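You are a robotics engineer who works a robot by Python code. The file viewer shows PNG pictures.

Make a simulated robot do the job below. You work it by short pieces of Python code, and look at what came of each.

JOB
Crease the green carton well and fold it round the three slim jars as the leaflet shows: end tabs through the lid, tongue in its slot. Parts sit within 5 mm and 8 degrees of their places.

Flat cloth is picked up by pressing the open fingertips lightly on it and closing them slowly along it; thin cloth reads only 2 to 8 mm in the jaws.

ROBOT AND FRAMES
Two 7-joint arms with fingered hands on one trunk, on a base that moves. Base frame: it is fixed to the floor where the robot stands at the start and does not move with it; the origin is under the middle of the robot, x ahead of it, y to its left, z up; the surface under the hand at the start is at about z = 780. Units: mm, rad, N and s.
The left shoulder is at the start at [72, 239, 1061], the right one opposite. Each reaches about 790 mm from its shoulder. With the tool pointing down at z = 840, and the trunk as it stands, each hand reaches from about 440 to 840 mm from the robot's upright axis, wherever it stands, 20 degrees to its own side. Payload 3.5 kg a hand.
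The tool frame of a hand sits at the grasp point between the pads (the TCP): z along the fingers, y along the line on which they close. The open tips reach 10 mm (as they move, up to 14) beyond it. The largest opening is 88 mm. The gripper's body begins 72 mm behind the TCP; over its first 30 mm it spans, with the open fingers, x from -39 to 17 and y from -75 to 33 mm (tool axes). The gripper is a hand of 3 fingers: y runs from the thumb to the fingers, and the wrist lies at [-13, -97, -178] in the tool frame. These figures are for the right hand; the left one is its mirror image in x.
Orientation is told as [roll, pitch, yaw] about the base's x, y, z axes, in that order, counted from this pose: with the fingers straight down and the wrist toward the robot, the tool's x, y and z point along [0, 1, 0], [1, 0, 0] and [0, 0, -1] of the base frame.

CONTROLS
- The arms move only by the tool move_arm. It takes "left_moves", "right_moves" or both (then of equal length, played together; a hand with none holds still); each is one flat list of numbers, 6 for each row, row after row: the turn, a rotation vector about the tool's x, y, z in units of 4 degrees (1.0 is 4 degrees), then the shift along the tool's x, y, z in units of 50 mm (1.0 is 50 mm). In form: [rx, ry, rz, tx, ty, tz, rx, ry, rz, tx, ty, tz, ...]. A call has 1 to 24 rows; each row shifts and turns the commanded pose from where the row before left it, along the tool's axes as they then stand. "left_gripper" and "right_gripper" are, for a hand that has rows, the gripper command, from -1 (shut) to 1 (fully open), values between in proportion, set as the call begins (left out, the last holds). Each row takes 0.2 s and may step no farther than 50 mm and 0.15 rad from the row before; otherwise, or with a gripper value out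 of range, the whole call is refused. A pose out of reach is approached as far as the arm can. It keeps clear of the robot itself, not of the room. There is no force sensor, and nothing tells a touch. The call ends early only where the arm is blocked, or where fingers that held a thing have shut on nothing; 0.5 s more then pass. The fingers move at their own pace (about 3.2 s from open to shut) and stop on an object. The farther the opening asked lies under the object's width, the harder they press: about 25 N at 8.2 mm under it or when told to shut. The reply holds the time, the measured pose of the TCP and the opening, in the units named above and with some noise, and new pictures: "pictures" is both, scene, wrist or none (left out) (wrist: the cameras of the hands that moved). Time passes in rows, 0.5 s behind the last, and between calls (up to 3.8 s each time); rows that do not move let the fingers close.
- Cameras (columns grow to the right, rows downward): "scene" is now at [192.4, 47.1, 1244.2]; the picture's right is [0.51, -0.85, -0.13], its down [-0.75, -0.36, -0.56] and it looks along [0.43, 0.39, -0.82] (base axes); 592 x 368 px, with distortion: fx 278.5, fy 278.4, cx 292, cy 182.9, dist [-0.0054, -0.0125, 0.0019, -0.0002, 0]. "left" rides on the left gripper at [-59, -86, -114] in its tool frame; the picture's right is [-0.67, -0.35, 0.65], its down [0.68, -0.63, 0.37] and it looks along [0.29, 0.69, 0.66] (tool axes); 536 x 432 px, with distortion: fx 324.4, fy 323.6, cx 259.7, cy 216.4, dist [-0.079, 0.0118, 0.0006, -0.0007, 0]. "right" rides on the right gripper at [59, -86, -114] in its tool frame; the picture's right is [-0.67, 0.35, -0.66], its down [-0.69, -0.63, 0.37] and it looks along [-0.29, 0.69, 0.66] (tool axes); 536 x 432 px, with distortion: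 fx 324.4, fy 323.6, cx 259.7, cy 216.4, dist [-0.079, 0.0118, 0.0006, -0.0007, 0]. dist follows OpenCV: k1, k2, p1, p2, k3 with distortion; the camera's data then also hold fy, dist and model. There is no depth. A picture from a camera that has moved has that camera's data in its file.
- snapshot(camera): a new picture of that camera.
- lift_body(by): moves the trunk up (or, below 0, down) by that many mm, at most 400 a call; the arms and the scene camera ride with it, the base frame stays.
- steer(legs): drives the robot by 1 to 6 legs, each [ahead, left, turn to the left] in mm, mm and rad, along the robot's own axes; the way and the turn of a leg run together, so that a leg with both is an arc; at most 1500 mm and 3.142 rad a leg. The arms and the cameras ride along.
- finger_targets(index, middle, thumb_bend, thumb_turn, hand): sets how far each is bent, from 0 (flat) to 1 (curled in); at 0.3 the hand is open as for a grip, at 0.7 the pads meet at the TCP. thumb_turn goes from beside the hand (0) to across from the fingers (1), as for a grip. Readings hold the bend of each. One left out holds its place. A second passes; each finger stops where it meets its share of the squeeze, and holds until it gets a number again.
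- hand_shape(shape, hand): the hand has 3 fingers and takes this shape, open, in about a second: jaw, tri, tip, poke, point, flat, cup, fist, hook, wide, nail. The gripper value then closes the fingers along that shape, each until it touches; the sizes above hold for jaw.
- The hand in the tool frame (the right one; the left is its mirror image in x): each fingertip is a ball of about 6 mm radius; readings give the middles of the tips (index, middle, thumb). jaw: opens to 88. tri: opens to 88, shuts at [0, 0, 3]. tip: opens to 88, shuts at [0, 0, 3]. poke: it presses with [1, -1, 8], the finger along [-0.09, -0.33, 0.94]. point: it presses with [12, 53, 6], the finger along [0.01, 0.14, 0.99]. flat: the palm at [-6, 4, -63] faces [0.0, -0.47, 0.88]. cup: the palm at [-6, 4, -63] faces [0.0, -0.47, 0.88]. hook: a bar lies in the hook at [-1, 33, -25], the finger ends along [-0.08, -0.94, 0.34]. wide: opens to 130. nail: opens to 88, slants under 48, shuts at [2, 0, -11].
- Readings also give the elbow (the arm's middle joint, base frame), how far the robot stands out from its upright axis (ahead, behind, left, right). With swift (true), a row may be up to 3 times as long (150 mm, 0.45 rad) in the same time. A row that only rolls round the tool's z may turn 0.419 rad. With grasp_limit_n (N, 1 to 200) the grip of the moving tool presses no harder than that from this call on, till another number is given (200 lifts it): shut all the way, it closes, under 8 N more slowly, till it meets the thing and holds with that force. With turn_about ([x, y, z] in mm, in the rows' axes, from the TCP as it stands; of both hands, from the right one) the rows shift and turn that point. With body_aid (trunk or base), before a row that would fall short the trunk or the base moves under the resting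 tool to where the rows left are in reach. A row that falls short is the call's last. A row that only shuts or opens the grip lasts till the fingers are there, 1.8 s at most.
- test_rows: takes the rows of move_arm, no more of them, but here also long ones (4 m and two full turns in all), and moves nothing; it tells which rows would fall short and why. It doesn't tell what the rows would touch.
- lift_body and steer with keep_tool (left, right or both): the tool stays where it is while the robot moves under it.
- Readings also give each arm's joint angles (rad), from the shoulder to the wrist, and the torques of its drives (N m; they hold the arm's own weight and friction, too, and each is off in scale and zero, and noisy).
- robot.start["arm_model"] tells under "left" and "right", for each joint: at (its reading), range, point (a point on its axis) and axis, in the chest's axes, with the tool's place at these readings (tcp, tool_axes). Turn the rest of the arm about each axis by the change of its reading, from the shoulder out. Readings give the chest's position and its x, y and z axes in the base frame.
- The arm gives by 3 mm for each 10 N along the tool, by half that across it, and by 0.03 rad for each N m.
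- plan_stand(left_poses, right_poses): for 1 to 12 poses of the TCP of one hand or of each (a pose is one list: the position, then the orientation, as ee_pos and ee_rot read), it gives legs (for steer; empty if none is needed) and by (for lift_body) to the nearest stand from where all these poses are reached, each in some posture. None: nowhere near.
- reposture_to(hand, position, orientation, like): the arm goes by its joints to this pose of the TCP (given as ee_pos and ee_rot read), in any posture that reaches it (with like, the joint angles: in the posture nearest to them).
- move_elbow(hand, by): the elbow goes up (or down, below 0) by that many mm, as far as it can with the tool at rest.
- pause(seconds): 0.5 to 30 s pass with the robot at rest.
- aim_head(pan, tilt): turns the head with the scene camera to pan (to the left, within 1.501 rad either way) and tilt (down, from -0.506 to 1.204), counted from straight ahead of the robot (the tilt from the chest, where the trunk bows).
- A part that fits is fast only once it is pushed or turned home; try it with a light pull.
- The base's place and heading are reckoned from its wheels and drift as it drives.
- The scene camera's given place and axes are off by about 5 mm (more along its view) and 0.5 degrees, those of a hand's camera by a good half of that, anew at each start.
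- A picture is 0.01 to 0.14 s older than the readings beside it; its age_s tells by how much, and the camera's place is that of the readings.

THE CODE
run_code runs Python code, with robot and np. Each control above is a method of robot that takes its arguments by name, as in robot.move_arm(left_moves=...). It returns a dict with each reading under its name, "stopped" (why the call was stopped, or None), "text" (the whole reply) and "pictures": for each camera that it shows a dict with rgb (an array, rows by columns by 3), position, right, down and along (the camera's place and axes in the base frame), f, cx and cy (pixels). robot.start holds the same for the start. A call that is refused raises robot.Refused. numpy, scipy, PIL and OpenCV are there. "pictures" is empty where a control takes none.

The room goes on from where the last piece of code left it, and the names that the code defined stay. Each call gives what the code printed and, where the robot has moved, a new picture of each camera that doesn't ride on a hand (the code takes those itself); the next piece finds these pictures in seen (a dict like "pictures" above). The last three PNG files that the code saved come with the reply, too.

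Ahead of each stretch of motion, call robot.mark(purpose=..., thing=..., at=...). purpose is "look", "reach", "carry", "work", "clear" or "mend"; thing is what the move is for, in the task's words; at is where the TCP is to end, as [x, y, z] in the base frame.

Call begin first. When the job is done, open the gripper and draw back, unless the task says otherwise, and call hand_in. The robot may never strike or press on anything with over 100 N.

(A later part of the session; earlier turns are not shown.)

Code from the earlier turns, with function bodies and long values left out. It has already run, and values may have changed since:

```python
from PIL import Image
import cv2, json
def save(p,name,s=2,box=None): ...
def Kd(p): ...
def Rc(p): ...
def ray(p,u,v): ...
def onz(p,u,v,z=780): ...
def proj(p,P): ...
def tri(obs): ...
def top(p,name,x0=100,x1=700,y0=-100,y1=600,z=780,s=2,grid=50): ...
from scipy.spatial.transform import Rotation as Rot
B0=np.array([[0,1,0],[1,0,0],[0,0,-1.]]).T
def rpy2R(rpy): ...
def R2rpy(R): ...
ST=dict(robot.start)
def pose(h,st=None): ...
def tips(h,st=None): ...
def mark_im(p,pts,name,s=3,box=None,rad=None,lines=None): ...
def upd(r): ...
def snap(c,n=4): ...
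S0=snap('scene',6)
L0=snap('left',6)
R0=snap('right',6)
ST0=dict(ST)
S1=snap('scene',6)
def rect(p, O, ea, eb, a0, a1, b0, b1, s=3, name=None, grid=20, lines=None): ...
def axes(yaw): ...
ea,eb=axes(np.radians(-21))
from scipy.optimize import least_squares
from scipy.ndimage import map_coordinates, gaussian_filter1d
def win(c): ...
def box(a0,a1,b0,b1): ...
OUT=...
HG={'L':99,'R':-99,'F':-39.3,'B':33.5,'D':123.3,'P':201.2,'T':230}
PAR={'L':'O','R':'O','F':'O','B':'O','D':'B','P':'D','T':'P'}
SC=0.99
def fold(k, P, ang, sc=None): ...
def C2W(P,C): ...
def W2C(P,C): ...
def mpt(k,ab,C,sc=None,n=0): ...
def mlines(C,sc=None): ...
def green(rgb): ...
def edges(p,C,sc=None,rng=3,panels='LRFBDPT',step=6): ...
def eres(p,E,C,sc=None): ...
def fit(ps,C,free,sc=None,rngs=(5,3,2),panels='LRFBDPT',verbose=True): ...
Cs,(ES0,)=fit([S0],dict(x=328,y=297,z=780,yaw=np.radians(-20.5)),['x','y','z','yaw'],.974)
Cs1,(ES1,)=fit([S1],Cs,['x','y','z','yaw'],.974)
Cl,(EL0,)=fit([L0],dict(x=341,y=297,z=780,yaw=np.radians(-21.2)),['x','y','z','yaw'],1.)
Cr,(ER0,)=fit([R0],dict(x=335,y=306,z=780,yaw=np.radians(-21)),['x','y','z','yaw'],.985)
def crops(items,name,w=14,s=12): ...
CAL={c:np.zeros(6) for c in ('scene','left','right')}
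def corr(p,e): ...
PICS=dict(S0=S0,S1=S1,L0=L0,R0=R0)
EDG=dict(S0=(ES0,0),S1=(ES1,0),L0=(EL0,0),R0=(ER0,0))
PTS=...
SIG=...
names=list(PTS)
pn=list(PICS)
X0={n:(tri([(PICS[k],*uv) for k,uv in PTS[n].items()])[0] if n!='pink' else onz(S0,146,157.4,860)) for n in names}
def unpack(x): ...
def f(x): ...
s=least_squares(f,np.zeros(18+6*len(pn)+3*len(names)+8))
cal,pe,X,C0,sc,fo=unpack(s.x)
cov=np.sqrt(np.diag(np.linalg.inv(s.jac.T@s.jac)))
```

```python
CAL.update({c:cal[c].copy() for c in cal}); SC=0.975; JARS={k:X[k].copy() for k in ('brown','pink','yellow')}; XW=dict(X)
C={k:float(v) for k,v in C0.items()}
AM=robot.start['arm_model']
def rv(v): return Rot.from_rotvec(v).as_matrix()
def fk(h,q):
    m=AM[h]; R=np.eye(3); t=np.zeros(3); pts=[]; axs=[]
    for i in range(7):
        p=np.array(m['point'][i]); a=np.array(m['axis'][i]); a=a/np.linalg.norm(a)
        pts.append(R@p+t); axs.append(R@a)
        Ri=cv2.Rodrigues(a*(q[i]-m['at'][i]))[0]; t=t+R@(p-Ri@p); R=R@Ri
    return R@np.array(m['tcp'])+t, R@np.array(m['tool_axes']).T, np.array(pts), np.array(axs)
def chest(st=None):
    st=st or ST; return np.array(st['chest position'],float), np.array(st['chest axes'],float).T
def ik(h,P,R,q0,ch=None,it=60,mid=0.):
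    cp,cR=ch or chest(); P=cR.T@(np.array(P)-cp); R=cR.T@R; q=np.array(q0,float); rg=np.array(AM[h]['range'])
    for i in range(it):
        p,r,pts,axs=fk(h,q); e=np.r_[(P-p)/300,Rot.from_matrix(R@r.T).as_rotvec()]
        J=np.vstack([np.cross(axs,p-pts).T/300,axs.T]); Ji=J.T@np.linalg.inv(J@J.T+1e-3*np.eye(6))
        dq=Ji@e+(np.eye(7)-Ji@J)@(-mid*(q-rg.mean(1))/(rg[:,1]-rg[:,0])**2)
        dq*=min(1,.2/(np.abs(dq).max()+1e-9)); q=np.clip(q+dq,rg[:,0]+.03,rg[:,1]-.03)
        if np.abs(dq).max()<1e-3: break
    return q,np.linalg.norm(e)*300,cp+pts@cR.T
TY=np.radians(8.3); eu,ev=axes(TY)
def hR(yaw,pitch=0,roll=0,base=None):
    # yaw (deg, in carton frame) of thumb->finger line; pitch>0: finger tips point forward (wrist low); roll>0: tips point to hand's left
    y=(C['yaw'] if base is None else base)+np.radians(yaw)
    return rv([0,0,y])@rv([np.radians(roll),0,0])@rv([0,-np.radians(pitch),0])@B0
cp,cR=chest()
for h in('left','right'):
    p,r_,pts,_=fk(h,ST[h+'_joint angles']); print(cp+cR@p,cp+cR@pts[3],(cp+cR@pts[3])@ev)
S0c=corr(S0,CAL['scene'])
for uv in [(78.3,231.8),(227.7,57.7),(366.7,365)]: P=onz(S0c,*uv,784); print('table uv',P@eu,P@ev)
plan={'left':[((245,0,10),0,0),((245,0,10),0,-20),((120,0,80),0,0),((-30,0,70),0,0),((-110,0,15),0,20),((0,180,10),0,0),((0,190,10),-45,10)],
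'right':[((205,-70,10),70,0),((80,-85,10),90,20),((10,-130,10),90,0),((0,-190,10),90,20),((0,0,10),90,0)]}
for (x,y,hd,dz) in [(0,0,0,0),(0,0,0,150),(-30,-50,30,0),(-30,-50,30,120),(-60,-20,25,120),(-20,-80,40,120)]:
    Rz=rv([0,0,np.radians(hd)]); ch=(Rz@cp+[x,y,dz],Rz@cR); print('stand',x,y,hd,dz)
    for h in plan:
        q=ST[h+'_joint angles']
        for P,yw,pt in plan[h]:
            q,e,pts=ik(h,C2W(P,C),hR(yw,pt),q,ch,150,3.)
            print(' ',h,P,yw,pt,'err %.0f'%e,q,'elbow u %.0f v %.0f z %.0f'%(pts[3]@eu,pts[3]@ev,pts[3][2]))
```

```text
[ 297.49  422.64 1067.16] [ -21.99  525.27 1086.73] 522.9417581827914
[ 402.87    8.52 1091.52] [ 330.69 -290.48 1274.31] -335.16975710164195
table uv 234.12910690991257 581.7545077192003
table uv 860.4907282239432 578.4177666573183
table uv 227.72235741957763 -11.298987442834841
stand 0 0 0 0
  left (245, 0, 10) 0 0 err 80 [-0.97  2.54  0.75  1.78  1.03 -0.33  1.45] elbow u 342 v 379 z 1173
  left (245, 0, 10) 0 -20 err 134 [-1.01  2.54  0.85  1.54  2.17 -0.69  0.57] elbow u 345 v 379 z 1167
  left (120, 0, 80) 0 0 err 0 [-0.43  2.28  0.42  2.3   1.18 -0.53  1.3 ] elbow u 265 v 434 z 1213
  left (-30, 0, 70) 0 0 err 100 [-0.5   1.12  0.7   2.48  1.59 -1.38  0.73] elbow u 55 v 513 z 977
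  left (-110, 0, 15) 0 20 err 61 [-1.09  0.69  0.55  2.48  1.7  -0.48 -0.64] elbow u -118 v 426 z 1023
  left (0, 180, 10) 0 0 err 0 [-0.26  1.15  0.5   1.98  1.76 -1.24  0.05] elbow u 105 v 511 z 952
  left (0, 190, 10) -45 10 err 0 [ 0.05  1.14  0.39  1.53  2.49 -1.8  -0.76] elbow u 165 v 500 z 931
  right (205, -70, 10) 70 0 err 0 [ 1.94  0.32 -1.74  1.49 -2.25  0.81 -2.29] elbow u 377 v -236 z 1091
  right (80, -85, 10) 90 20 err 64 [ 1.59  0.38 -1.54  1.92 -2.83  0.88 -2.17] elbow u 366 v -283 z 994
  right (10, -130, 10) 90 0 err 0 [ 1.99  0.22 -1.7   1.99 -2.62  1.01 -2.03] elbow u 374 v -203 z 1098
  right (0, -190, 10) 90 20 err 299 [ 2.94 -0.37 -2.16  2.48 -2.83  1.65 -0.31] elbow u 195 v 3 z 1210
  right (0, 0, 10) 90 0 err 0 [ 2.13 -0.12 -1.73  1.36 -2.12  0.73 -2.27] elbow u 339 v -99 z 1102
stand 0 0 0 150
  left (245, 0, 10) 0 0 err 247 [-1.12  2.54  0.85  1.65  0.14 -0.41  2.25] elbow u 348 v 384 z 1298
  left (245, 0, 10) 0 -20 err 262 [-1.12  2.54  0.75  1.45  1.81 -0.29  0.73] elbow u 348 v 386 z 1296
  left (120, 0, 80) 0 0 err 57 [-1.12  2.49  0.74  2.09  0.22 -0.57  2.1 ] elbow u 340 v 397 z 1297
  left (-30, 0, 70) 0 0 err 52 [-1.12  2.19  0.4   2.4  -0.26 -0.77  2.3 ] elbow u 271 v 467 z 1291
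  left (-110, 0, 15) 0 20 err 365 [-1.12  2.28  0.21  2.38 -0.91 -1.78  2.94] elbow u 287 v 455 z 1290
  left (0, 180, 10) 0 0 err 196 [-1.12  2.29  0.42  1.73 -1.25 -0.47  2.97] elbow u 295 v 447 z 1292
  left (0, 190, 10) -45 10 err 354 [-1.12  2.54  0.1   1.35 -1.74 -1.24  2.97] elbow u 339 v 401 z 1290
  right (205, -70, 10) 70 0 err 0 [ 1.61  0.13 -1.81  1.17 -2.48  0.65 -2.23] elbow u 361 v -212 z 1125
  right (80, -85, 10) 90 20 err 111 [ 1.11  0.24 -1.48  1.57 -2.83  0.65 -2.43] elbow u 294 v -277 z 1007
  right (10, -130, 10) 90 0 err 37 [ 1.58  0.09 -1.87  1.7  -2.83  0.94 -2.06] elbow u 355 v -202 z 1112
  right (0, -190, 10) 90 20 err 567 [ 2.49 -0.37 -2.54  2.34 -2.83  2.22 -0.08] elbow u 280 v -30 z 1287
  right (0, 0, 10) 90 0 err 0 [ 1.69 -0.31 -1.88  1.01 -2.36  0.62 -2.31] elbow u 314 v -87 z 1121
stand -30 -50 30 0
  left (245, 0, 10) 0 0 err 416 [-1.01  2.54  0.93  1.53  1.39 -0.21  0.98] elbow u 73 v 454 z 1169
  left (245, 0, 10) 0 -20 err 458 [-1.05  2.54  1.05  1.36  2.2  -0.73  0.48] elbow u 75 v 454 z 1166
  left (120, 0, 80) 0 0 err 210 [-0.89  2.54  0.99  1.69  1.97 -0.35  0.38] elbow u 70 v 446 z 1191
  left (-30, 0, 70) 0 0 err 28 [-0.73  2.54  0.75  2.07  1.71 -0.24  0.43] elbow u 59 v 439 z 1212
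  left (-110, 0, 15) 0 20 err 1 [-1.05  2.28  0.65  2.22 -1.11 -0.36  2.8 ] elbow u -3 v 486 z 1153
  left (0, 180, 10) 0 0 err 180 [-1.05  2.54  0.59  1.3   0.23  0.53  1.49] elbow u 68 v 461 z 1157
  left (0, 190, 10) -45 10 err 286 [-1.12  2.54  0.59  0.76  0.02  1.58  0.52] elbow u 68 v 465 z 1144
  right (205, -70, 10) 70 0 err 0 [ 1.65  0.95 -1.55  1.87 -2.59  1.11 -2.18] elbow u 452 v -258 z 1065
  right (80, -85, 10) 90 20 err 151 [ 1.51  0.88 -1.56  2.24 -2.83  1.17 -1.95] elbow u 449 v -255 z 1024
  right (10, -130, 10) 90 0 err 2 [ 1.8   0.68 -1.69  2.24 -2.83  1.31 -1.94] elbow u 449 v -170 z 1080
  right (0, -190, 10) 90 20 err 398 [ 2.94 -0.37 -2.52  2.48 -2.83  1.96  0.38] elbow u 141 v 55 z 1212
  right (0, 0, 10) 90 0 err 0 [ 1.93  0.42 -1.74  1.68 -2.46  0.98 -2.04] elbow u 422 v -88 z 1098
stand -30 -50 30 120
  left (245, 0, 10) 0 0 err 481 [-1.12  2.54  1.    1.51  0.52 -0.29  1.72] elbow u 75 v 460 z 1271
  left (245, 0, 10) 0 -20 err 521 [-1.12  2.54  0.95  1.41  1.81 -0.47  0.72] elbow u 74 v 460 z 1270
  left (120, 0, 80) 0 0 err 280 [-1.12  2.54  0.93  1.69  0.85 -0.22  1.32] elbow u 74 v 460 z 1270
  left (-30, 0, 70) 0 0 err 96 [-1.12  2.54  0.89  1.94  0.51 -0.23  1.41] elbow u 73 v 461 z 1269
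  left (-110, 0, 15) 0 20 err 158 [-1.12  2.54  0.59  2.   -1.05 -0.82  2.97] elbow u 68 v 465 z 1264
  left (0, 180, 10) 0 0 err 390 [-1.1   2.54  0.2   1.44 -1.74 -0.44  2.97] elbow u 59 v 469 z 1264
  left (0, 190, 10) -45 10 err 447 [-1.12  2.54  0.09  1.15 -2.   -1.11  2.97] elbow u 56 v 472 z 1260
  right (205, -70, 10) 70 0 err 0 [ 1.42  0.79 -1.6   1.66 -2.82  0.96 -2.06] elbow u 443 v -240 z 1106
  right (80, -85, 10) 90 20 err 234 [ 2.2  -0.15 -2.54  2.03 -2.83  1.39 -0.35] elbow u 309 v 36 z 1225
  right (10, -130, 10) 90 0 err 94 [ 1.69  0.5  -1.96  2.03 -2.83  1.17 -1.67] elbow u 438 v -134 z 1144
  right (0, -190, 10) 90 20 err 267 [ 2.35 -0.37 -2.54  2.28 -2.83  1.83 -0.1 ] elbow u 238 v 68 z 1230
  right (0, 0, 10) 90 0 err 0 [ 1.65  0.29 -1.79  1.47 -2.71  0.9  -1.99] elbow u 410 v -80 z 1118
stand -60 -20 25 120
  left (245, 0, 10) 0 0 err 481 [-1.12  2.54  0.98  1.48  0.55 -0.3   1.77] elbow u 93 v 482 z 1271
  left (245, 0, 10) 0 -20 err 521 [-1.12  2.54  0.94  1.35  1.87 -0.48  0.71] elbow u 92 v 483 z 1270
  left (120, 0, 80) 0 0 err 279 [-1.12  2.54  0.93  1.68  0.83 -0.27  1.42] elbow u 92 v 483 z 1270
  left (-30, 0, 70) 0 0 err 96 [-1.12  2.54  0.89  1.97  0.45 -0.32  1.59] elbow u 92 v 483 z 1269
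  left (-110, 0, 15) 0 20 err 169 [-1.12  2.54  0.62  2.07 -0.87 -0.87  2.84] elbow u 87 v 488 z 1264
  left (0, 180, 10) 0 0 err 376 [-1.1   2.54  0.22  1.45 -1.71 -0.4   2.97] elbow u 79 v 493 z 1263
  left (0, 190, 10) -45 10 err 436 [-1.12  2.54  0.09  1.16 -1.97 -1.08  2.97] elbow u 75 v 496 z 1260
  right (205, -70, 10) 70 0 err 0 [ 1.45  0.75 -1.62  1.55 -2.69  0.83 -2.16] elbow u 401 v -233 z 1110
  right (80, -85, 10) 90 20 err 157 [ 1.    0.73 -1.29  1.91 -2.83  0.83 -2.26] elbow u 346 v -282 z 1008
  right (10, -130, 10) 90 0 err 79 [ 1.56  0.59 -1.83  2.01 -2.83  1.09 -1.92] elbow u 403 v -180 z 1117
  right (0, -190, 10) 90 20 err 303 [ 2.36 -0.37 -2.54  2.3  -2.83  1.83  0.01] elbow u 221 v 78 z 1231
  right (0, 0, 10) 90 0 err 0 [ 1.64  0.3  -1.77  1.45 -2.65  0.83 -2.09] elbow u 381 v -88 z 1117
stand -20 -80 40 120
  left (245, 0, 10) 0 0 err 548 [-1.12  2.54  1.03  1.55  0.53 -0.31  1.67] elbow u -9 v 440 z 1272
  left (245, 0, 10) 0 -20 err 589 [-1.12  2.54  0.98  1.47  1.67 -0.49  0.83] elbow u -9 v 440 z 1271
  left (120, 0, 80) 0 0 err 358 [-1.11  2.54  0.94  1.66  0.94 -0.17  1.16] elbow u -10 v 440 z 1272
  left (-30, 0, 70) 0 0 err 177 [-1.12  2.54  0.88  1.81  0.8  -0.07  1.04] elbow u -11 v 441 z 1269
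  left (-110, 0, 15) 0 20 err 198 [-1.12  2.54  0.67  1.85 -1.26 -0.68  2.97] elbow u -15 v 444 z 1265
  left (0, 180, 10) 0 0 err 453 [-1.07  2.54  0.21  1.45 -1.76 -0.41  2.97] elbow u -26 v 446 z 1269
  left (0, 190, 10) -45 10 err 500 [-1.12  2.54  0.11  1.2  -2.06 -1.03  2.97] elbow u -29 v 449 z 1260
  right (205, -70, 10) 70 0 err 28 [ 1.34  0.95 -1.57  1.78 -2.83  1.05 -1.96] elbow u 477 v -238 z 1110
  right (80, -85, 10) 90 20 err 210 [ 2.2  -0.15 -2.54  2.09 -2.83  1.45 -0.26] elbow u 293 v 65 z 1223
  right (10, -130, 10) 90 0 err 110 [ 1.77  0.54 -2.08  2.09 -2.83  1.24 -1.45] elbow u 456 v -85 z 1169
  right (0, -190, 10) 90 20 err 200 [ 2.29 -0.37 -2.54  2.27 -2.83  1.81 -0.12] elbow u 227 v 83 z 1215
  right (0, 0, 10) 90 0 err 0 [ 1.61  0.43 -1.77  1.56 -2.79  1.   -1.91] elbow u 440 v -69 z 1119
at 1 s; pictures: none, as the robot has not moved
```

```python
def skew(a): return np.array([[0,-a[2],a[1]],[a[2],0,-a[0]],[-a[1],a[0],0.]])
def bfk(h,Q):
    m=AM[h]; N=len(Q); R=np.tile(np.eye(3),(N,1,1)); t=np.zeros((N,3)); pts=[];axs=[]
    for i in range(7):
        p=np.array(m['point'][i]); a=np.array(m['axis'][i]); a=a/np.linalg.norm(a); K=skew(a)
        pts.append(R@p+t); axs.append(R@a); d=(Q[:,i]-m['at'][i])[:,None,None]
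        Ri=np.eye(3)+np.sin(d)*K+(1-np.cos(d))*(K@K); t=t+np.einsum('nij,nj->ni',R,p-Ri@p); R=R@Ri
    return R@np.array(m['tcp'])+t,R@np.array(m['tool_axes']).T,np.stack(pts,1),np.stack(axs,1)
def bik(h,P,R,ch=None,N=120,it=40,Q=None):
    cp,cR=ch or chest(); P=cR.T@(np.array(P)-cp); R=cR.T@R; rg=np.array(AM[h]['range'])
    if Q is None: Q=rg[:,0]+np.random.RandomState(0).rand(N,7)*(rg[:,1]-rg[:,0])
    for i in range(it):
        p,r,pts,axs=bfk(h,Q); e=np.c_[(P-p)/300,Rot.from_matrix(R@r.transpose(0,2,1)).as_rotvec()]
        J=np.concatenate([np.cross(axs,p[:,None]-pts)/300,axs],2).transpose(0,2,1)
        for k in range(2):
            dq=np.einsum('nij,ni->nj',J,np.linalg.solve(J@J.transpose(0,2,1)+2e-3*np.eye(6),e[...,None])[...,0])
            blk=((Q<=rg[:,0]+1e-6)&(dq<0))|((Q>=rg[:,1]-1e-6)&(dq>0)); J=J*~blk[:,None,:]
        dq*=np.minimum(1,.5/(np.abs(dq).max(1)+1e-9))[:,None]; Q=np.clip(Q+dq,rg[:,0],rg[:,1])
    ok=np.linalg.norm(e,axis=1)<3e-3
    mg=np.minimum(Q-rg[:,0],rg[:,1]-Q).min(1)
    return Q[ok],(cp+pts@cR.T)[ok],mg[ok]
def best(h,P,R,ch=None,vmax=500):
    Q,pts,mg=bik(h,P,R,ch); q0=np.array(ST[h+'_joint angles'])
    ok=(pts[:,3]@ev<vmax)&(pts[:,3,2]>870)&(np.sign(Q[:,5])==np.sign(q0[5]))&(np.abs(Q[:,5])<2.1)&(np.abs(Q-q0)[:,[2,4,6]].max(1)<2.8)
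    if not ok.any(): return 'none (%d other)'%len(Q)
    i=np.argmax(np.where(ok,mg,-1)); return 'mg %.2f %s elbow u %.0f v %.0f z %.0f | worst v %.0f'%(mg[i],Q[i],pts[i,3]@eu,pts[i,3]@ev,pts[i,3,2],(pts[:,3]@ev).max())
import time; t=time.time()
for (x,y,hd,dz) in [(0,0,0,0),(-100,0,0,0),(-100,0,10,100),(-30,-50,30,0),(-60,-50,20,0),(-60,-50,20,120)]:
    Rz=rv([0,0,np.radians(hd)]); ch=(Rz@cp+[x,y,dz],Rz@cR); print('stand',x,y,hd,dz)
    for h in plan:
        for P,yw,pt in plan[h]: print(' ',h,P,yw,pt,best(h,C2W(P,C),hR(yw,pt),ch))
print(time.time()-t)
```

```text
stand 0 0 0 0
  left (245, 0, 10) 0 0 mg 0.61 [ 0.77  0.84 -0.38  1.9   1.26 -1.59  0.85] elbow u 325 v 386 z 886 | worst v 425
  left (245, 0, 10) 0 -20 mg 0.87 [ 1.06  0.87 -0.63  1.65  1.63 -1.86  0.98] elbow u 379 v 361 z 940 | worst v 379
  left (120, 0, 80) 0 0 mg 0.23 [-0.81  2.14  0.87  2.28  1.29 -0.71  1.18] elbow u 261 v 461 z 1173 | worst v 497
  left (-30, 0, 70) 0 0 none (0 other)
  left (-110, 0, 15) 0 20 none (0 other)
  left (0, 180, 10) 0 0 mg 0.53 [-0.15  1.    0.54  1.99  1.75 -1.45  0.09] elbow u 109 v 493 z 909 | worst v 528
  left (0, 190, 10) -45 10 none (70 other)
  right (205, -70, 10) 70 0 mg 0.67 [ 2.01  0.3  -1.83  1.49 -2.19  0.72 -2.2 ] elbow u 375 v -226 z 1110 | worst v -84
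  right (80, -85, 10) 90 20 none (41 other)
  right (10, -130, 10) 90 0 mg 0.25 [ 2.04  0.21 -1.74  1.99 -2.61  0.96 -1.96] elbow u 371 v -196 z 1113 | worst v -21
  right (0, -190, 10) 90 20 none (52 other)
  right (0, 0, 10) 90 0 mg 0.30 [ 1.92 -0.1  -1.55  1.36 -2.33  0.96 -2.48] elbow u 349 v -119 z 1051 | worst v -6
stand -100 0 0 0
  left (245, 0, 10) 0 0 mg 1.10 [ 1.01  0.69 -0.41  1.42  1.23 -1.46  0.57] elbow u 279 v 340 z 905 | worst v 379
  left (245, 0, 10) 0 -20 mg 1.01 [ 1.41  0.76 -0.94  1.04  1.7  -1.55  0.61] elbow u 328 v 308 z 997 | worst v 312
  left (120, 0, 80) 0 0 mg 0.53 [ 0.74  0.78 -0.05  1.99  1.51 -1.97  0.86] elbow u 222 v 396 z 877 | worst v 473
  left (-30, 0, 70) 0 0 mg 0.11 [-0.01  2.43 -0.25  2.4   0.33 -0.2   1.92] elbow u 133 v 427 z 1261 | worst v 536
  left (-110, 0, 15) 0 20 mg 0.01 [-0.53  0.7   0.5   2.5   1.39 -0.93 -0.  ] elbow u -120 v 460 z 894 | worst v 539
  left (0, 180, 10) 0 0 mg 0.82 [ 0.24  1.1   0.23  1.69  1.7  -1.41  0.09] elbow u 108 v 498 z 918 | worst v 528
  left (0, 190, 10) -45 10 mg 0.49 [ 0.54  1.06  0.18  1.15  2.37 -1.97 -0.72] elbow u 172 v 472 z 921 | worst v 504
  right (205, -70, 10) 70 0 mg 0.10 [ 1.91  0.19 -1.77  0.96 -1.67  0.67 -2.9 ] elbow u 276 v -188 z 1070 | worst v -94
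  right (80, -85, 10) 90 20 mg 0.27 [ 1.56  0.39 -1.44  1.59 -2.59  0.58 -2.54] elbow u 265 v -274 z 988 | worst v -105
  right (10, -130, 10) 90 0 mg 0.59 [ 2.13  0.27 -1.89  1.74 -2.27  0.56 -2.1 ] elbow u 269 v -193 z 1141 | worst v -43
  right (0, -190, 10) 90 20 none (52 other)
  right (0, 0, 10) 90 0 mg 0.16 [ 2.05 -0.12 -1.78  1.01 -1.64  0.62 -2.85] elbow u 244 v -91 z 1081 | worst v -14
stand -100 0 10 100
  left (245, 0, 10) 0 0 mg 0.91 [ 1.26  0.51 -0.96  0.95  1.27 -0.91  0.35] elbow u 265 v 322 z 1028 | worst v 327
  left (245, 0, 10) 0 -20 none (0 other)
  left (120, 0, 80) 0 0 mg 0.77 [ 0.82  0.65 -0.41  1.74  1.2  -1.54  0.61] elbow u 176 v 403 z 961 | worst v 459
  left (-30, 0, 70) 0 0 mg 0.31 [ 0.32  0.62 -0.03  2.2   1.29 -1.76  0.52] elbow u 37 v 426 z 905 | worst v 537
  left (-110, 0, 15) 0 20 mg 0.29 [-0.24  0.8  -0.01  2.22  1.12 -0.67 -0.11] elbow u -119 v 471 z 961 | worst v 557
  left (0, 180, 10) 0 0 mg 1.09 [ 0.54  0.73  0.04  1.42  1.42 -1.41 -0.15] elbow u 102 v 446 z 943 | worst v 519
  left (0, 190, 10) -45 10 mg 0.68 [ 0.89  0.79 -0.11  0.71  2.15 -1.84 -1.08] elbow u 185 v 437 z 1003 | worst v 467
  right (205, -70, 10) 70 0 mg 0.52 [ 1.71  0.36 -1.86  1.1  -2.04  0.52 -2.48] elbow u 316 v -189 z 1122 | worst v -68
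  right (80, -85, 10) 90 20 mg 0.07 [ 1.02  0.43 -1.11  1.58 -2.79  0.67 -2.92] elbow u 235 v -269 z 958 | worst v -88
  right (10, -130, 10) 90 0 mg 0.13 [ 1.56  0.44 -1.68  1.77 -2.73  0.9  -2.31] elbow u 310 v -222 z 1088 | worst v -24
  right (0, -190, 10) 90 20 none (40 other)
  right (0, 0, 10) 90 0 mg 0.43 [ 1.7   0.04 -1.72  1.1  -2.22  0.66 -2.57] elbow u 287 v -96 z 1097 | worst v -1
stand -30 -50 30 0
  left (245, 0, 10) 0 0 mg 0.73 [ 1.5   0.33 -1.03  1.    1.48 -1.1   0.32] elbow u 252 v 308 z 979 | worst v 315
  left (245, 0, 10) 0 -20 none (0 other)
  left (120, 0, 80) 0 0 mg 0.81 [ 1.27  0.66 -0.74  1.71  1.52 -1.54  0.66] elbow u 182 v 408 z 954 | worst v 434
  left (-30, 0, 70) 0 0 mg 0.34 [ 0.77  0.74 -0.25  2.18  1.67 -1.92  0.69] elbow u 64 v 435 z 871 | worst v 506
  left (-110, 0, 15) 0 20 mg 0.21 [ 0.13  0.95 -0.04  2.31  1.51 -1.03 -0.02] elbow u -120 v 443 z 872 | worst v 515
  left (0, 180, 10) 0 0 mg 1.11 [ 1.03  0.89 -0.53  1.37  1.75 -1.37 -0.09] elbow u 102 v 461 z 938 | worst v 485
  left (0, 190, 10) -45 10 mg 0.45 [ 1.36  0.65 -0.53  0.49  2.4  -2.01 -1.02] elbow u 195 v 407 z 981 | worst v 417
  right (205, -70, 10) 70 0 mg 0.33 [ 1.84  0.93 -1.81  1.87 -2.53  0.95 -1.98] elbow u 451 v -239 z 1109 | worst v -51
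  right (80, -85, 10) 90 20 none (44 other)
  right (10, -130, 10) 90 0 mg 0.06 [ 2.09  0.6  -1.97  2.23 -2.8   1.08 -1.57] elbow u 429 v -132 z 1154 | worst v 16
  right (0, -190, 10) 90 20 none (39 other)
  right (0, 0, 10) 90 0 mg 0.52 [ 2.17  0.34 -2.01  1.68 -2.34  0.71 -1.72] elbow u 392 v -57 z 1156 | worst v 28
stand -60 -50 20 0
  left (245, 0, 10) 0 0 mg 0.92 [ 1.39  0.51 -0.9   1.12  1.42 -1.17  0.39] elbow u 257 v 319 z 965 | worst v 330
  left (245, 0, 10) 0 -20 mg 0.44 [ 1.65  0.24 -0.99  0.48  1.7  -1.47  0.23] elbow u 291 v 221 z 1017 | worst v 223
  left (120, 0, 80) 0 0 mg 0.75 [ 0.99  0.45 -0.2   1.76  1.44 -2.02  0.65] elbow u 191 v 336 z 870 | worst v 440
  left (-30, 0, 70) 0 0 mg 0.29 [ 0.62  0.93 -0.12  2.22  1.67 -1.79  0.7 ] elbow u 62 v 456 z 891 | worst v 508
  left (-110, 0, 15) 0 20 mg 0.18 [-0.14  1.25  0.06  2.33  1.4  -0.63  0.03] elbow u -113 v 488 z 958 | worst v 512
  left (0, 180, 10) 0 0 mg 1.09 [ 0.79  0.79 -0.03  1.43  1.62 -1.67 -0.03] elbow u 116 v 429 z 887 | worst v 490
  left (0, 190, 10) -45 10 mg 0.57 [ 1.15  0.8  -0.21  0.67  2.29 -2.09 -0.88] elbow u 190 v 415 z 956 | worst v 438
  right (205, -70, 10) 70 0 mg 0.56 [ 2.02  0.61 -2.01  1.54 -2.18  0.64 -2.03] elbow u 382 v -213 z 1134 | worst v -77
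  right (80, -85, 10) 90 20 none (50 other)
  right (10, -130, 10) 90 0 mg 0.23 [ 2.15  0.46 -1.98  2.02 -2.63  0.82 -1.64] elbow u 365 v -162 z 1162 | worst v -16
  right (0, -190, 10) 90 20 none (54 other)
  right (0, 0, 10) 90 0 mg 0.62 [ 1.96  0.22 -1.73  1.4  -2.23  0.83 -2.29] elbow u 356 v -105 z 1087 | worst v -8
stand -60 -50 20 120
  left (245, 0, 10) 0 0 mg 0.72 [ 1.24  0.32 -0.81  0.81  1.24 -0.94  0.09] elbow u 244 v 275 z 1027 | worst v 289
  left (245, 0, 10) 0 -20 none (0 other)
  left (120, 0, 80) 0 0 mg 0.86 [ 0.88  0.63 -0.54  1.66  1.24 -1.41  0.45] elbow u 154 v 379 z 986 | worst v 429
  left (-30, 0, 70) 0 0 mg 0.43 [ 0.37  0.49 -0.03  2.09  1.32 -1.79  0.29] elbow u 16 v 357 z 908 | worst v 501
  left (-110, 0, 15) 0 20 mg 0.45 [-0.11  0.6   0.07  2.06  1.47 -0.97 -0.49] elbow u -131 v 369 z 933 | worst v 514
  left (0, 180, 10) 0 0 mg 1.17 [ 0.78  0.9  -0.49  1.21  1.68 -1.07 -0.36] elbow u 104 v 443 z 1018 | worst v 469
  left (0, 190, 10) -45 10 none (0 other)
  right (205, -70, 10) 70 0 mg 0.39 [ 1.68  0.49 -1.89  1.32 -2.47  0.64 -2.  ] elbow u 385 v -207 z 1143 | worst v -91
  right (80, -85, 10) 90 20 none (42 other)
  right (10, -130, 10) 90 0 none (41 other)
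  right (0, -190, 10) 90 20 none (43 other)
  right (0, 0, 10) 90 0 mg 0.43 [ 1.67  0.07 -1.77  1.16 -2.43  0.73 -2.27] elbow u 338 v -95 z 1109 | worst v -1
5.499146938323975
at 1 s; pictures: none, as the robot has not moved
```

```python
def show(h=None):
    for k in ([h] if h else ['left','right']):
        P,R=pose(k); e=np.array(ST[k+'_elbow'])
        s=''
        if k in CMD: s='err %s rot %s'%(P-CMD[k][0],np.degrees(Rot.from_matrix(R@CMD[k][1].T).as_rotvec()))
        print(k,P,'inC',W2C(P,C),s,'open',ST[k+'_opening'],'\n   q',np.array(ST[k+'_joint angles']),'elbow u %.0f v %.0f z %.0f'%(e@eu,e@ev,e[2]),'bend',ST[k+'_bend'],'\n   tips',ST[k+'_fingertips'],'tq',ST[k+'_joint torques'])
CMD={}
robot.mark(purpose='reach',thing='green carton',at=[130,430,1124])
r=upd(robot.steer(legs=[[-79,-37,0.21]]))
print(ST['robot x, y, heading'],ST['chest position'])
r=upd(robot.lift_body(by=60))
print(ST['chest position'],ST['chest axes'],ST['trunk travel left (down, up)'])
r=upd(robot.aim_head(pan=0.38,tilt=0.72))
show()
_snap=snap
def snap(c,n=3):
    p=_snap(c,n); p['cam']=c; p['st']=dict(ST); return corr(p,CAL[c])
S2=snap('scene',5);L1=snap('left',5);R1=snap('right',5)
mark_im(S2,list(tips('left'))+list(tips('right')),'a.png',3,rad=6,lines=mlines(C)); mark_im(L1,[],'b.png',2,lines=mlines(C)); mark_im(R1,[],'c.png',2,lines=mlines(C))
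```

```text
[-73.8, -45.6, 0.207] [-28.8, -33.8, 1060.5]
[-54.7, -39.4, 1126.9] [[0.9647, 0.2033, -0.1674], [-0.2064, 0.9785, -0.0016], [0.1634, 0.0361, 0.9859]] [-204.0, 251.0]
left [ 130.5  430.9 1123.7] inC [-239.85   47.25  338.29]  open 87.9 
   q [-0.94  1.41  1.68  2.25  2.31 -1.69  0.94] elbow u -153 v 488 z 1172 bend [0.3, 0.3, 0.3, 0.97] 
   tips [[-5.1, 49.0, 1.5], [9.1, 50.0, 2.2], [-0.3, -49.8, 0.2]] tq [-0.58, 4.7, 4.53, -2.2, -0.08, 0.12, 0.08]
right [ 319.2   47.5 1148.8] inC [  74.78 -241.9   363.39]  open 87.6 
   q [ 2.46  0.83 -1.51  2.   -2.    1.71 -1.98] elbow u 224 v -306 z 1365 bend [0.3, 0.3, 0.3, 0.97] 
   tips [[4.8, 49.5, 2.2], [-9.0, 49.3, 2.8], [-0.1, -50.6, 2.0]] tq [10.14, 1.94, 5.91, -5.26, -0.42, -0.29, 0.2]
at 6 s; pictures: scene, a.png, b.png, c.png
```

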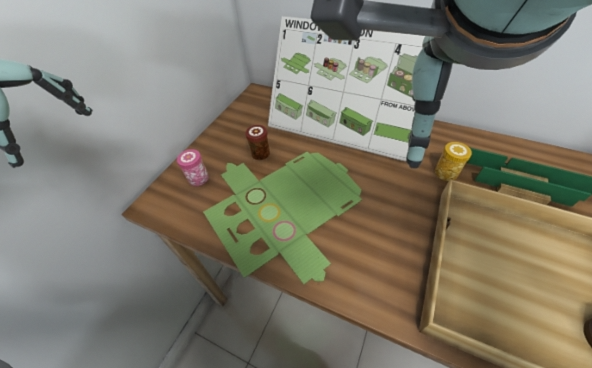

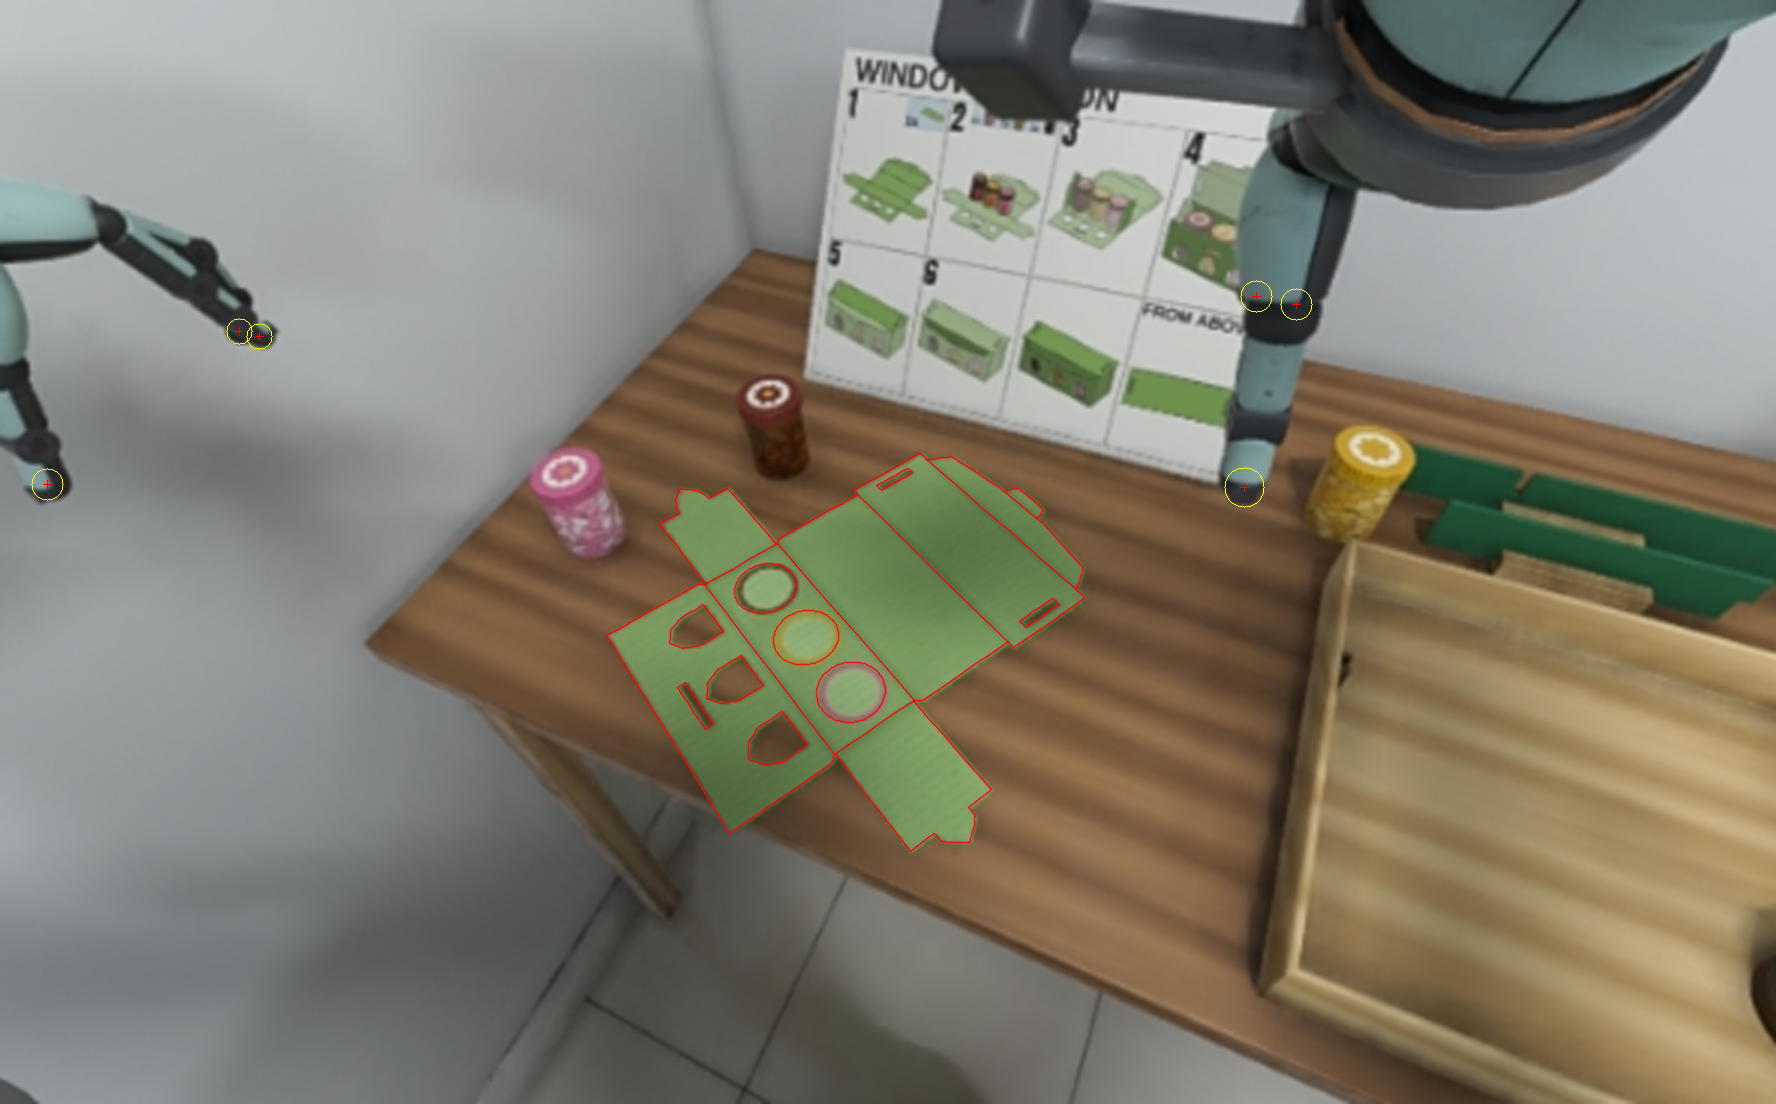

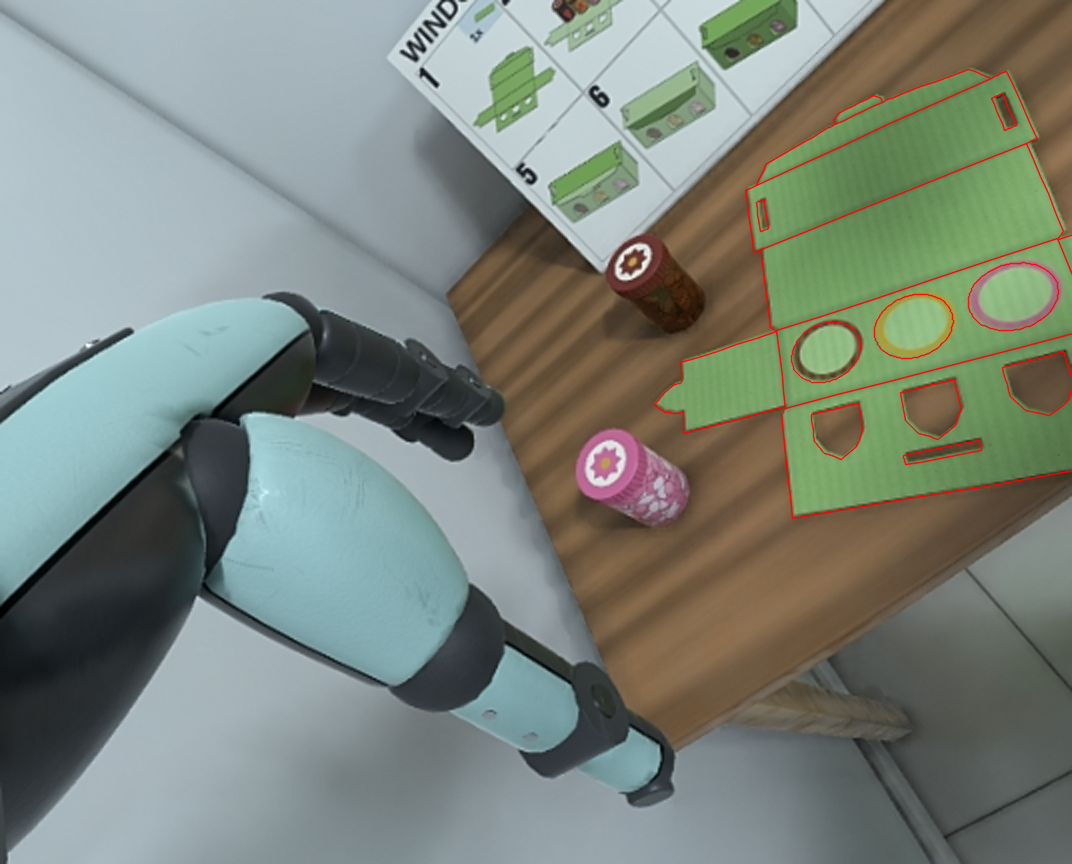

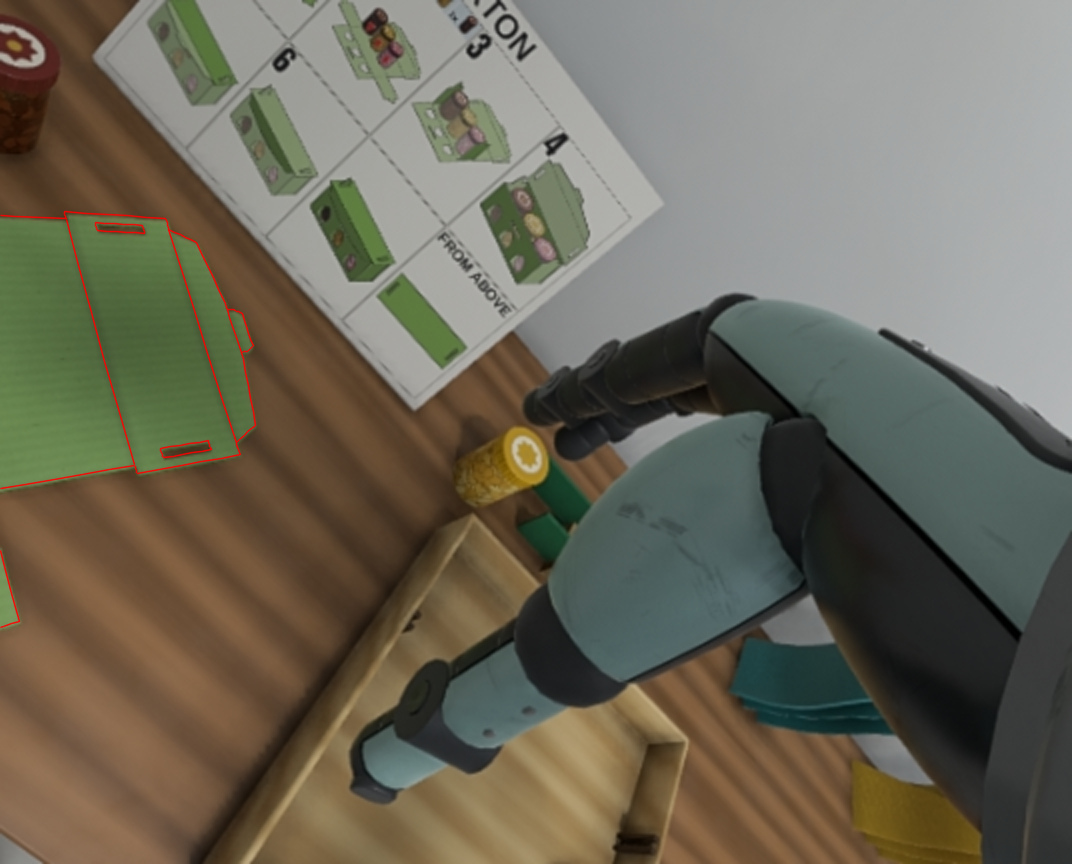

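```python
def test_tips(h,rows):
    t=robot.test_rows(**{h+'_moves':list(map(float,np.ravel(rows)))})
    k=[k for k in t if 'fingertips' in k]; return (np.array(t[k[0]]) if k else None),t['text']
for h in ('left','right'):
    print(test_tips(h,[0]*6)[0],tips(h))
P,R=pose('left'); T,_=test_tips('left',[0,0,5,0,3,0]); R2=R@rv([0,0,np.radians(20)])
print(T, P+R@[0,150,0]+np.array(ST['left_fingertips'])@R2.T, P+R2@[0,150,0]+np.array(ST['left_fingertips'])@R2.T)
for h in plan:
    for P,yw,pt in plan[h]: print(' ',h,P,yw,pt,best(h,C2W(P,C),hR(yw,pt)))
for P,yw,pt in [((208,-60,8),90,20),((208,-60,90),90,20),((150,-90,8),90,20),((0,-130,8),90,20)]:
    Q,pts,mg=bik('right',C2W(P,C),hR(yw,pt),N=300); ok=(Q[:,5]<0)&(mg>.3); o=np.argsort(pts[ok,3,2])
    print(P)
    for q,p in list(zip(Q[ok][o],pts[ok][o]))[::8]: print('  ',q,p[3])
```

```text
[[ 178.  435. 1123.]
 [ 176.  449. 1122.]
 [  80.  419. 1124.]] [[ 179.52  435.88 1122.3 ]
 [ 177.61  449.99 1121.59]
 [  81.8   420.47 1123.4 ]]
[[ 365.   61. 1148.]
 [ 369.   47. 1147.]
 [ 269.   35. 1149.]] [[ 366.61   62.51 1146.59]
 [ 369.29   48.97 1146.03]
 [ 269.73   36.85 1146.8 ]]
[[ 324.  449. 1123.]
 [ 327.  462. 1122.]
 [ 227.  468. 1124.]] [[ 325.12  449.35 1122.61]
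 [ 328.15  463.26 1121.91]
 [ 228.03  468.29 1123.69]] [[ 326.71  397.28 1122.64]
 [ 329.74  411.19 1121.94]
 [ 229.62  416.22 1123.72]]
  left (245, 0, 10) 0 0 mg 0.87 [ 1.18  0.5  -0.82  0.91  1.35 -1.01  0.19] elbow u 245 v 288 z 1005 | worst v 299
  left (245, 0, 10) 0 -20 none (0 other)
  left (120, 0, 80) 0 0 mg 0.84 [ 0.74  0.45 -0.11  1.67  1.25 -1.81  0.42] elbow u 159 v 319 z 910 | worst v 428
  left (-30, 0, 70) 0 0 mg 0.39 [ 0.31  0.73  0.02  2.12  1.47 -1.76  0.48] elbow u 32 v 410 z 904 | worst v 499
  left (-110, 0, 15) 0 20 mg 0.35 [-0.27  1.24 -0.12  2.16  1.21 -0.35 -0.04] elbow u -97 v 491 z 1026 | worst v 512
  left (0, 180, 10) 0 0 mg 1.22 [ 0.6   0.89 -0.15  1.26  1.63 -1.33 -0.24] elbow u 102 v 431 z 963 | worst v 471
  left (0, 190, 10) -45 10 none (0 other)
  right (205, -70, 10) 70 0 mg 0.40 [ 1.68  0.25 -1.83  0.97 -1.9   0.58 -2.6 ] elbow u 307 v -196 z 1102 | worst v -105
  right (80, -85, 10) 90 20 mg 0.05 [ 1.02  0.32 -1.09  1.51 -2.82  0.76 -2.89] elbow u 248 v -275 z 941 | worst v -103
  right (10, -130, 10) 90 0 mg 0.30 [ 1.8   0.28 -1.89  1.66 -2.56  0.7  -1.99] elbow u 309 v -194 z 1138 | worst v -38
  right (0, -190, 10) 90 20 none (46 other)
  right (0, 0, 10) 90 0 mg 0.28 [ 1.76 -0.13 -1.81  0.87 -1.84  0.6  -2.72] elbow u 259 v -90 z 1093 | worst v -29
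(208, -60, 8)
   [ 0.94 -0.09 -0.16  0.99  0.99 -1.02 -0.46] [ 236.67 -150.    919.09]
   [ 1.06  0.18 -0.71  0.99  1.26 -0.73 -0.25] [ 283.82 -198.34  948.47]
   [ 1.38  0.37 -1.45  1.01  1.64 -0.26 -0.14] [ 331.5  -209.22 1030.5 ]
   [ 1.54  0.36 -1.77  1.01  2.38 -0.07 -0.67] [ 339.65 -193.26 1068.51]
   [ 1.63  0.33 -1.97  1.   -2.05 -0.1  -2.33] [ 340.07 -178.46 1089.24]
(208, -60, 90)
   [ 0.99 -0.1  -0.1   1.18  0.96 -1.28 -0.22] [ 244.76 -142.73  930.88]
   [ 1.1   0.22 -0.6   1.19  1.2  -0.98 -0.01] [ 295.71 -203.87  963.01]
   [ 1.21  0.35 -0.87  1.2   1.31 -0.79  0.08] [ 319.32 -223.92  997.06]
   [ 1.58  0.5  -1.55  1.21  1.53 -0.3   0.22] [ 350.44 -224.43 1099.27]
   [ 1.8   0.46 -1.94  1.2   2.51 -0.02 -0.56] [ 348.42 -197.04 1152.24]
   [ 1.88  0.41 -2.1   1.2  -1.65 -0.11 -2.5 ] [ 343.18 -180.3  1171.34]
(150, -90, 8)
   [ 0.71 -0.09 -0.29  1.35  0.88 -1.13 -0.24] [ 189.3  -171.15  875.3 ]
   [ 0.83  0.15 -0.61  1.36  0.97 -0.92 -0.01] [ 238.98 -219.34  896.39]
   [ 1.08  0.4  -1.09  1.37  0.97 -0.6   0.36] [ 302.04 -251.56  962.83]
   [ 1.27  0.47 -1.38  1.37  0.83 -0.42  0.68] [ 328.43 -249.04 1011.88]
   [ 1.47  0.48 -1.67  1.38  0.43 -0.28  1.28] [ 344.12 -231.81 1061.58]
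   [ 1.61  0.45 -1.89  1.37 -0.08 -0.26  1.98] [ 348.13 -210.71 1096.08]
(0, -130, 8)
   [ 0.38 -0.1  -0.66  1.79  0.57 -1.2   0.13] [ 100.59 -196.17  833.93]
   [ 0.5   0.04 -0.78  1.79  0.57 -1.15  0.32] [ 143.26 -220.92  841.09]
   [ 0.7   0.21 -0.98  1.8   0.55 -1.06  0.64] [ 208.76 -246.28  870.62]
   [ 0.84  0.3  -1.12  1.81  0.51 -1.    0.85] [ 245.89 -253.05  898.27]
   [ 1.07  0.38 -1.35  1.81  0.44 -0.93  1.19] [ 294.62 -249.46  952.15]
   [ 1.46  0.4  -1.74  1.81  0.27 -0.87  1.8 ] [ 338.33 -210.04 1050.8 ]
   [ 1.69  0.33 -1.97  1.81  0.17 -0.87  2.18] [ 340.32 -170.7  1107.45]
   [ 1.94  0.17 -2.22  1.8   0.07 -0.92  2.66] [ 316.87 -112.45 1165.24]
at 6 s; pictures: scene
```

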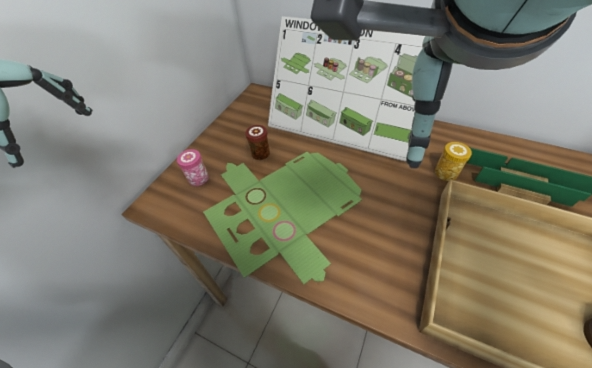

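```python
from scipy.spatial.transform import Slerp
def anchor(h): CMD[h]=pose(h)
def dense(h,way,start=None):
    P0,R0=start or CMD[h]; Ps=[P0]+[np.array(w[0],float) for w in way]; Rs=[R0]+[w[1] for w in way]
    return np.array(Ps),Rot.from_matrix(np.array(Rs))
def sample(h,way,step=30,ang=.11,n=None,ease=True,start=None):
    Ps,Rs=dense(h,way,start)
    d=np.maximum(np.linalg.norm(np.diff(Ps,axis=0),axis=1)/step,(Rs[:-1].inv()*Rs[1:]).magnitude()/ang)+1e-6
    s=np.r_[0,np.cumsum(d)]
    if n is None: n=max(1,int(np.ceil(s[-1]+(1.2 if ease and s[-1]>1.5 else 0))))
    w=np.ones(n)
    if ease and n>=3: w[0]=w[-1]=.5
    t=np.minimum(np.cumsum(w)/w.sum()*s[-1],s[-1]); sl=Slerp(s,Rs)
    return [(np.array([np.interp(x,s,Ps[:,i]) for i in range(3)]),sl(x).as_matrix()) for x in t]
def rows_of(h,poses):
    P,R=CMD[h]; rows=[]
    for P2,R2 in poses:
        rows+=list(Rot.from_matrix(R.T@R2).as_rotvec()/np.radians(4))+list(R.T@(P2-P)/50); P,R=P2,R2
    return [float(x) for x in rows]
def play(left=None,right=None,lg=None,rg=None,test=False,**kw):
    seq={h:list(s) for h,s in (('left',left),('right',right)) if s}
    n=max(len(s) for s in seq.values())
    for h in seq: seq[h]+= [seq[h][-1]]*(n-len(seq[h]))
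    if test:
        k=int(np.ceil(n/24)); a={h+'_moves':rows_of(h,s[::-1][::k][::-1]) for h,s in seq.items()}
        t=robot.test_rows(**a)['text']; print(n,'rows:',[l for l in t.split('\n') if 'fingertips' not in l]); return 'every row is in reach' in t
    for i in range(0,n,24):
        a={h+'_moves':rows_of(h,s[i:i+24]) for h,s in seq.items()}
        if i==0:
            if lg is not None: a['left_gripper']=float(lg)
            if rg is not None: a['right_gripper']=float(rg)
        r=upd(robot.move_arm(**a,**kw))
        extra=[l for l in r['text'].split('\n') if l.split(':')[0] not in ST0]
        if extra: print('NOTE',extra)
        for h,s in seq.items(): CMD[h]=s[i:i+24][-1]
        if r['stopped'] or any(np.linalg.norm(pose(h)[0]-CMD[h][0])>12 for h in seq):
            for h in seq: anchor(h)
            raise RuntimeError('move ended early: %s'%r['stopped'])
    return r
def go(left=None,right=None,step=30,ang=.11,**kw):
    W={h:w for h,w in (('left',left),('right',right)) if w}
    n=max(len(sample(h,w,step,ang)) for h,w in W.items()); n=max(n,kw.pop('n',1))
    return play(**{h:sample(h,w,step,ang,n) for h,w in W.items()},**kw)
def G(mm): return -1+2*mm/88
def cp_(P,yw,pt=0,rl=0,tip=(0,0,0)):
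    R=hR(yw,pt,rl); return (C2W(P,C)-R@np.array(tip,float),R)
Pp,Rp=cp_((165,-140,140),90,15)
Q,pts,mg=bik('right',Pp,Rp,N=300); ok=(Q[:,5]<0)&(mg>.3); i=np.argmin(np.where(ok,np.abs(pts[:,3,2]-1000),1e9)); print(Q[i],pts[i,3],Pp)
robot.mark(purpose='reach',thing='green carton',at=list(C2W((208,-60,8),C)))
r=upd(robot.hand_shape(shape='poke',hand='right'))
r=upd(robot.reposture_to(hand='right',position=list(Pp),orientation=list(R2rpy(Rp)),like=list(Q[i])))
anchor('left');anchor('right'); show(); print(ST['chest position'])
S3=snap('scene');R2=snap('right')
mark_im(S3,list(tips('right')),'a.png',3,rad=6); mark_im(R2,tips('right'),'c.png',2,rad=6,lines=mlines(C))
```

```text
[ 1.14  0.56 -0.83  1.72  1.27 -1.14  0.51] [ 322.35 -291.95 1001.96] [440.17 109.86 925.41]
left [ 130.5  430.8 1123.9] inC [-239.81   47.16  338.49] err [0. 0. 0.] rot [0. 0. 0.] open 87.9 
   q [-0.94  1.41  1.69  2.25  2.31 -1.7   0.94] elbow u -154 v 488 z 1171 bend [0.3, 0.3, 0.3, 0.97] 
   tips [[-5.1, 49.0, 1.5], [9.1, 50.0, 2.2], [-0.3, -49.8, 0.2]] tq [-0.63, 4.09, 4.52, -2.3, -0.07, 0.13, 0.05]
right [439.5 110.6 924.7] inC [ 164.1  -139.55  139.29] err [0. 0. 0.] rot [0. 0. 0.] open 0.0 
   q [ 1.16  0.58 -0.84  1.74  1.27 -1.14  0.54] elbow u 280 v -338 z 1002 bend [0.56, 0.93, 0.0, 0.05] 
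   tips [[-1.2, 14.4, 5.5], [-7.6, -2.6, -40.1], [28.9, 34.8, -26.4]] tq [14.14, 1.28, 7.26, 3.04, -0.18, 0.22, 0.28]
[-53.9, -39.1, 1125.0]
at 11 s; pictures: scene, a.png, c.png
```

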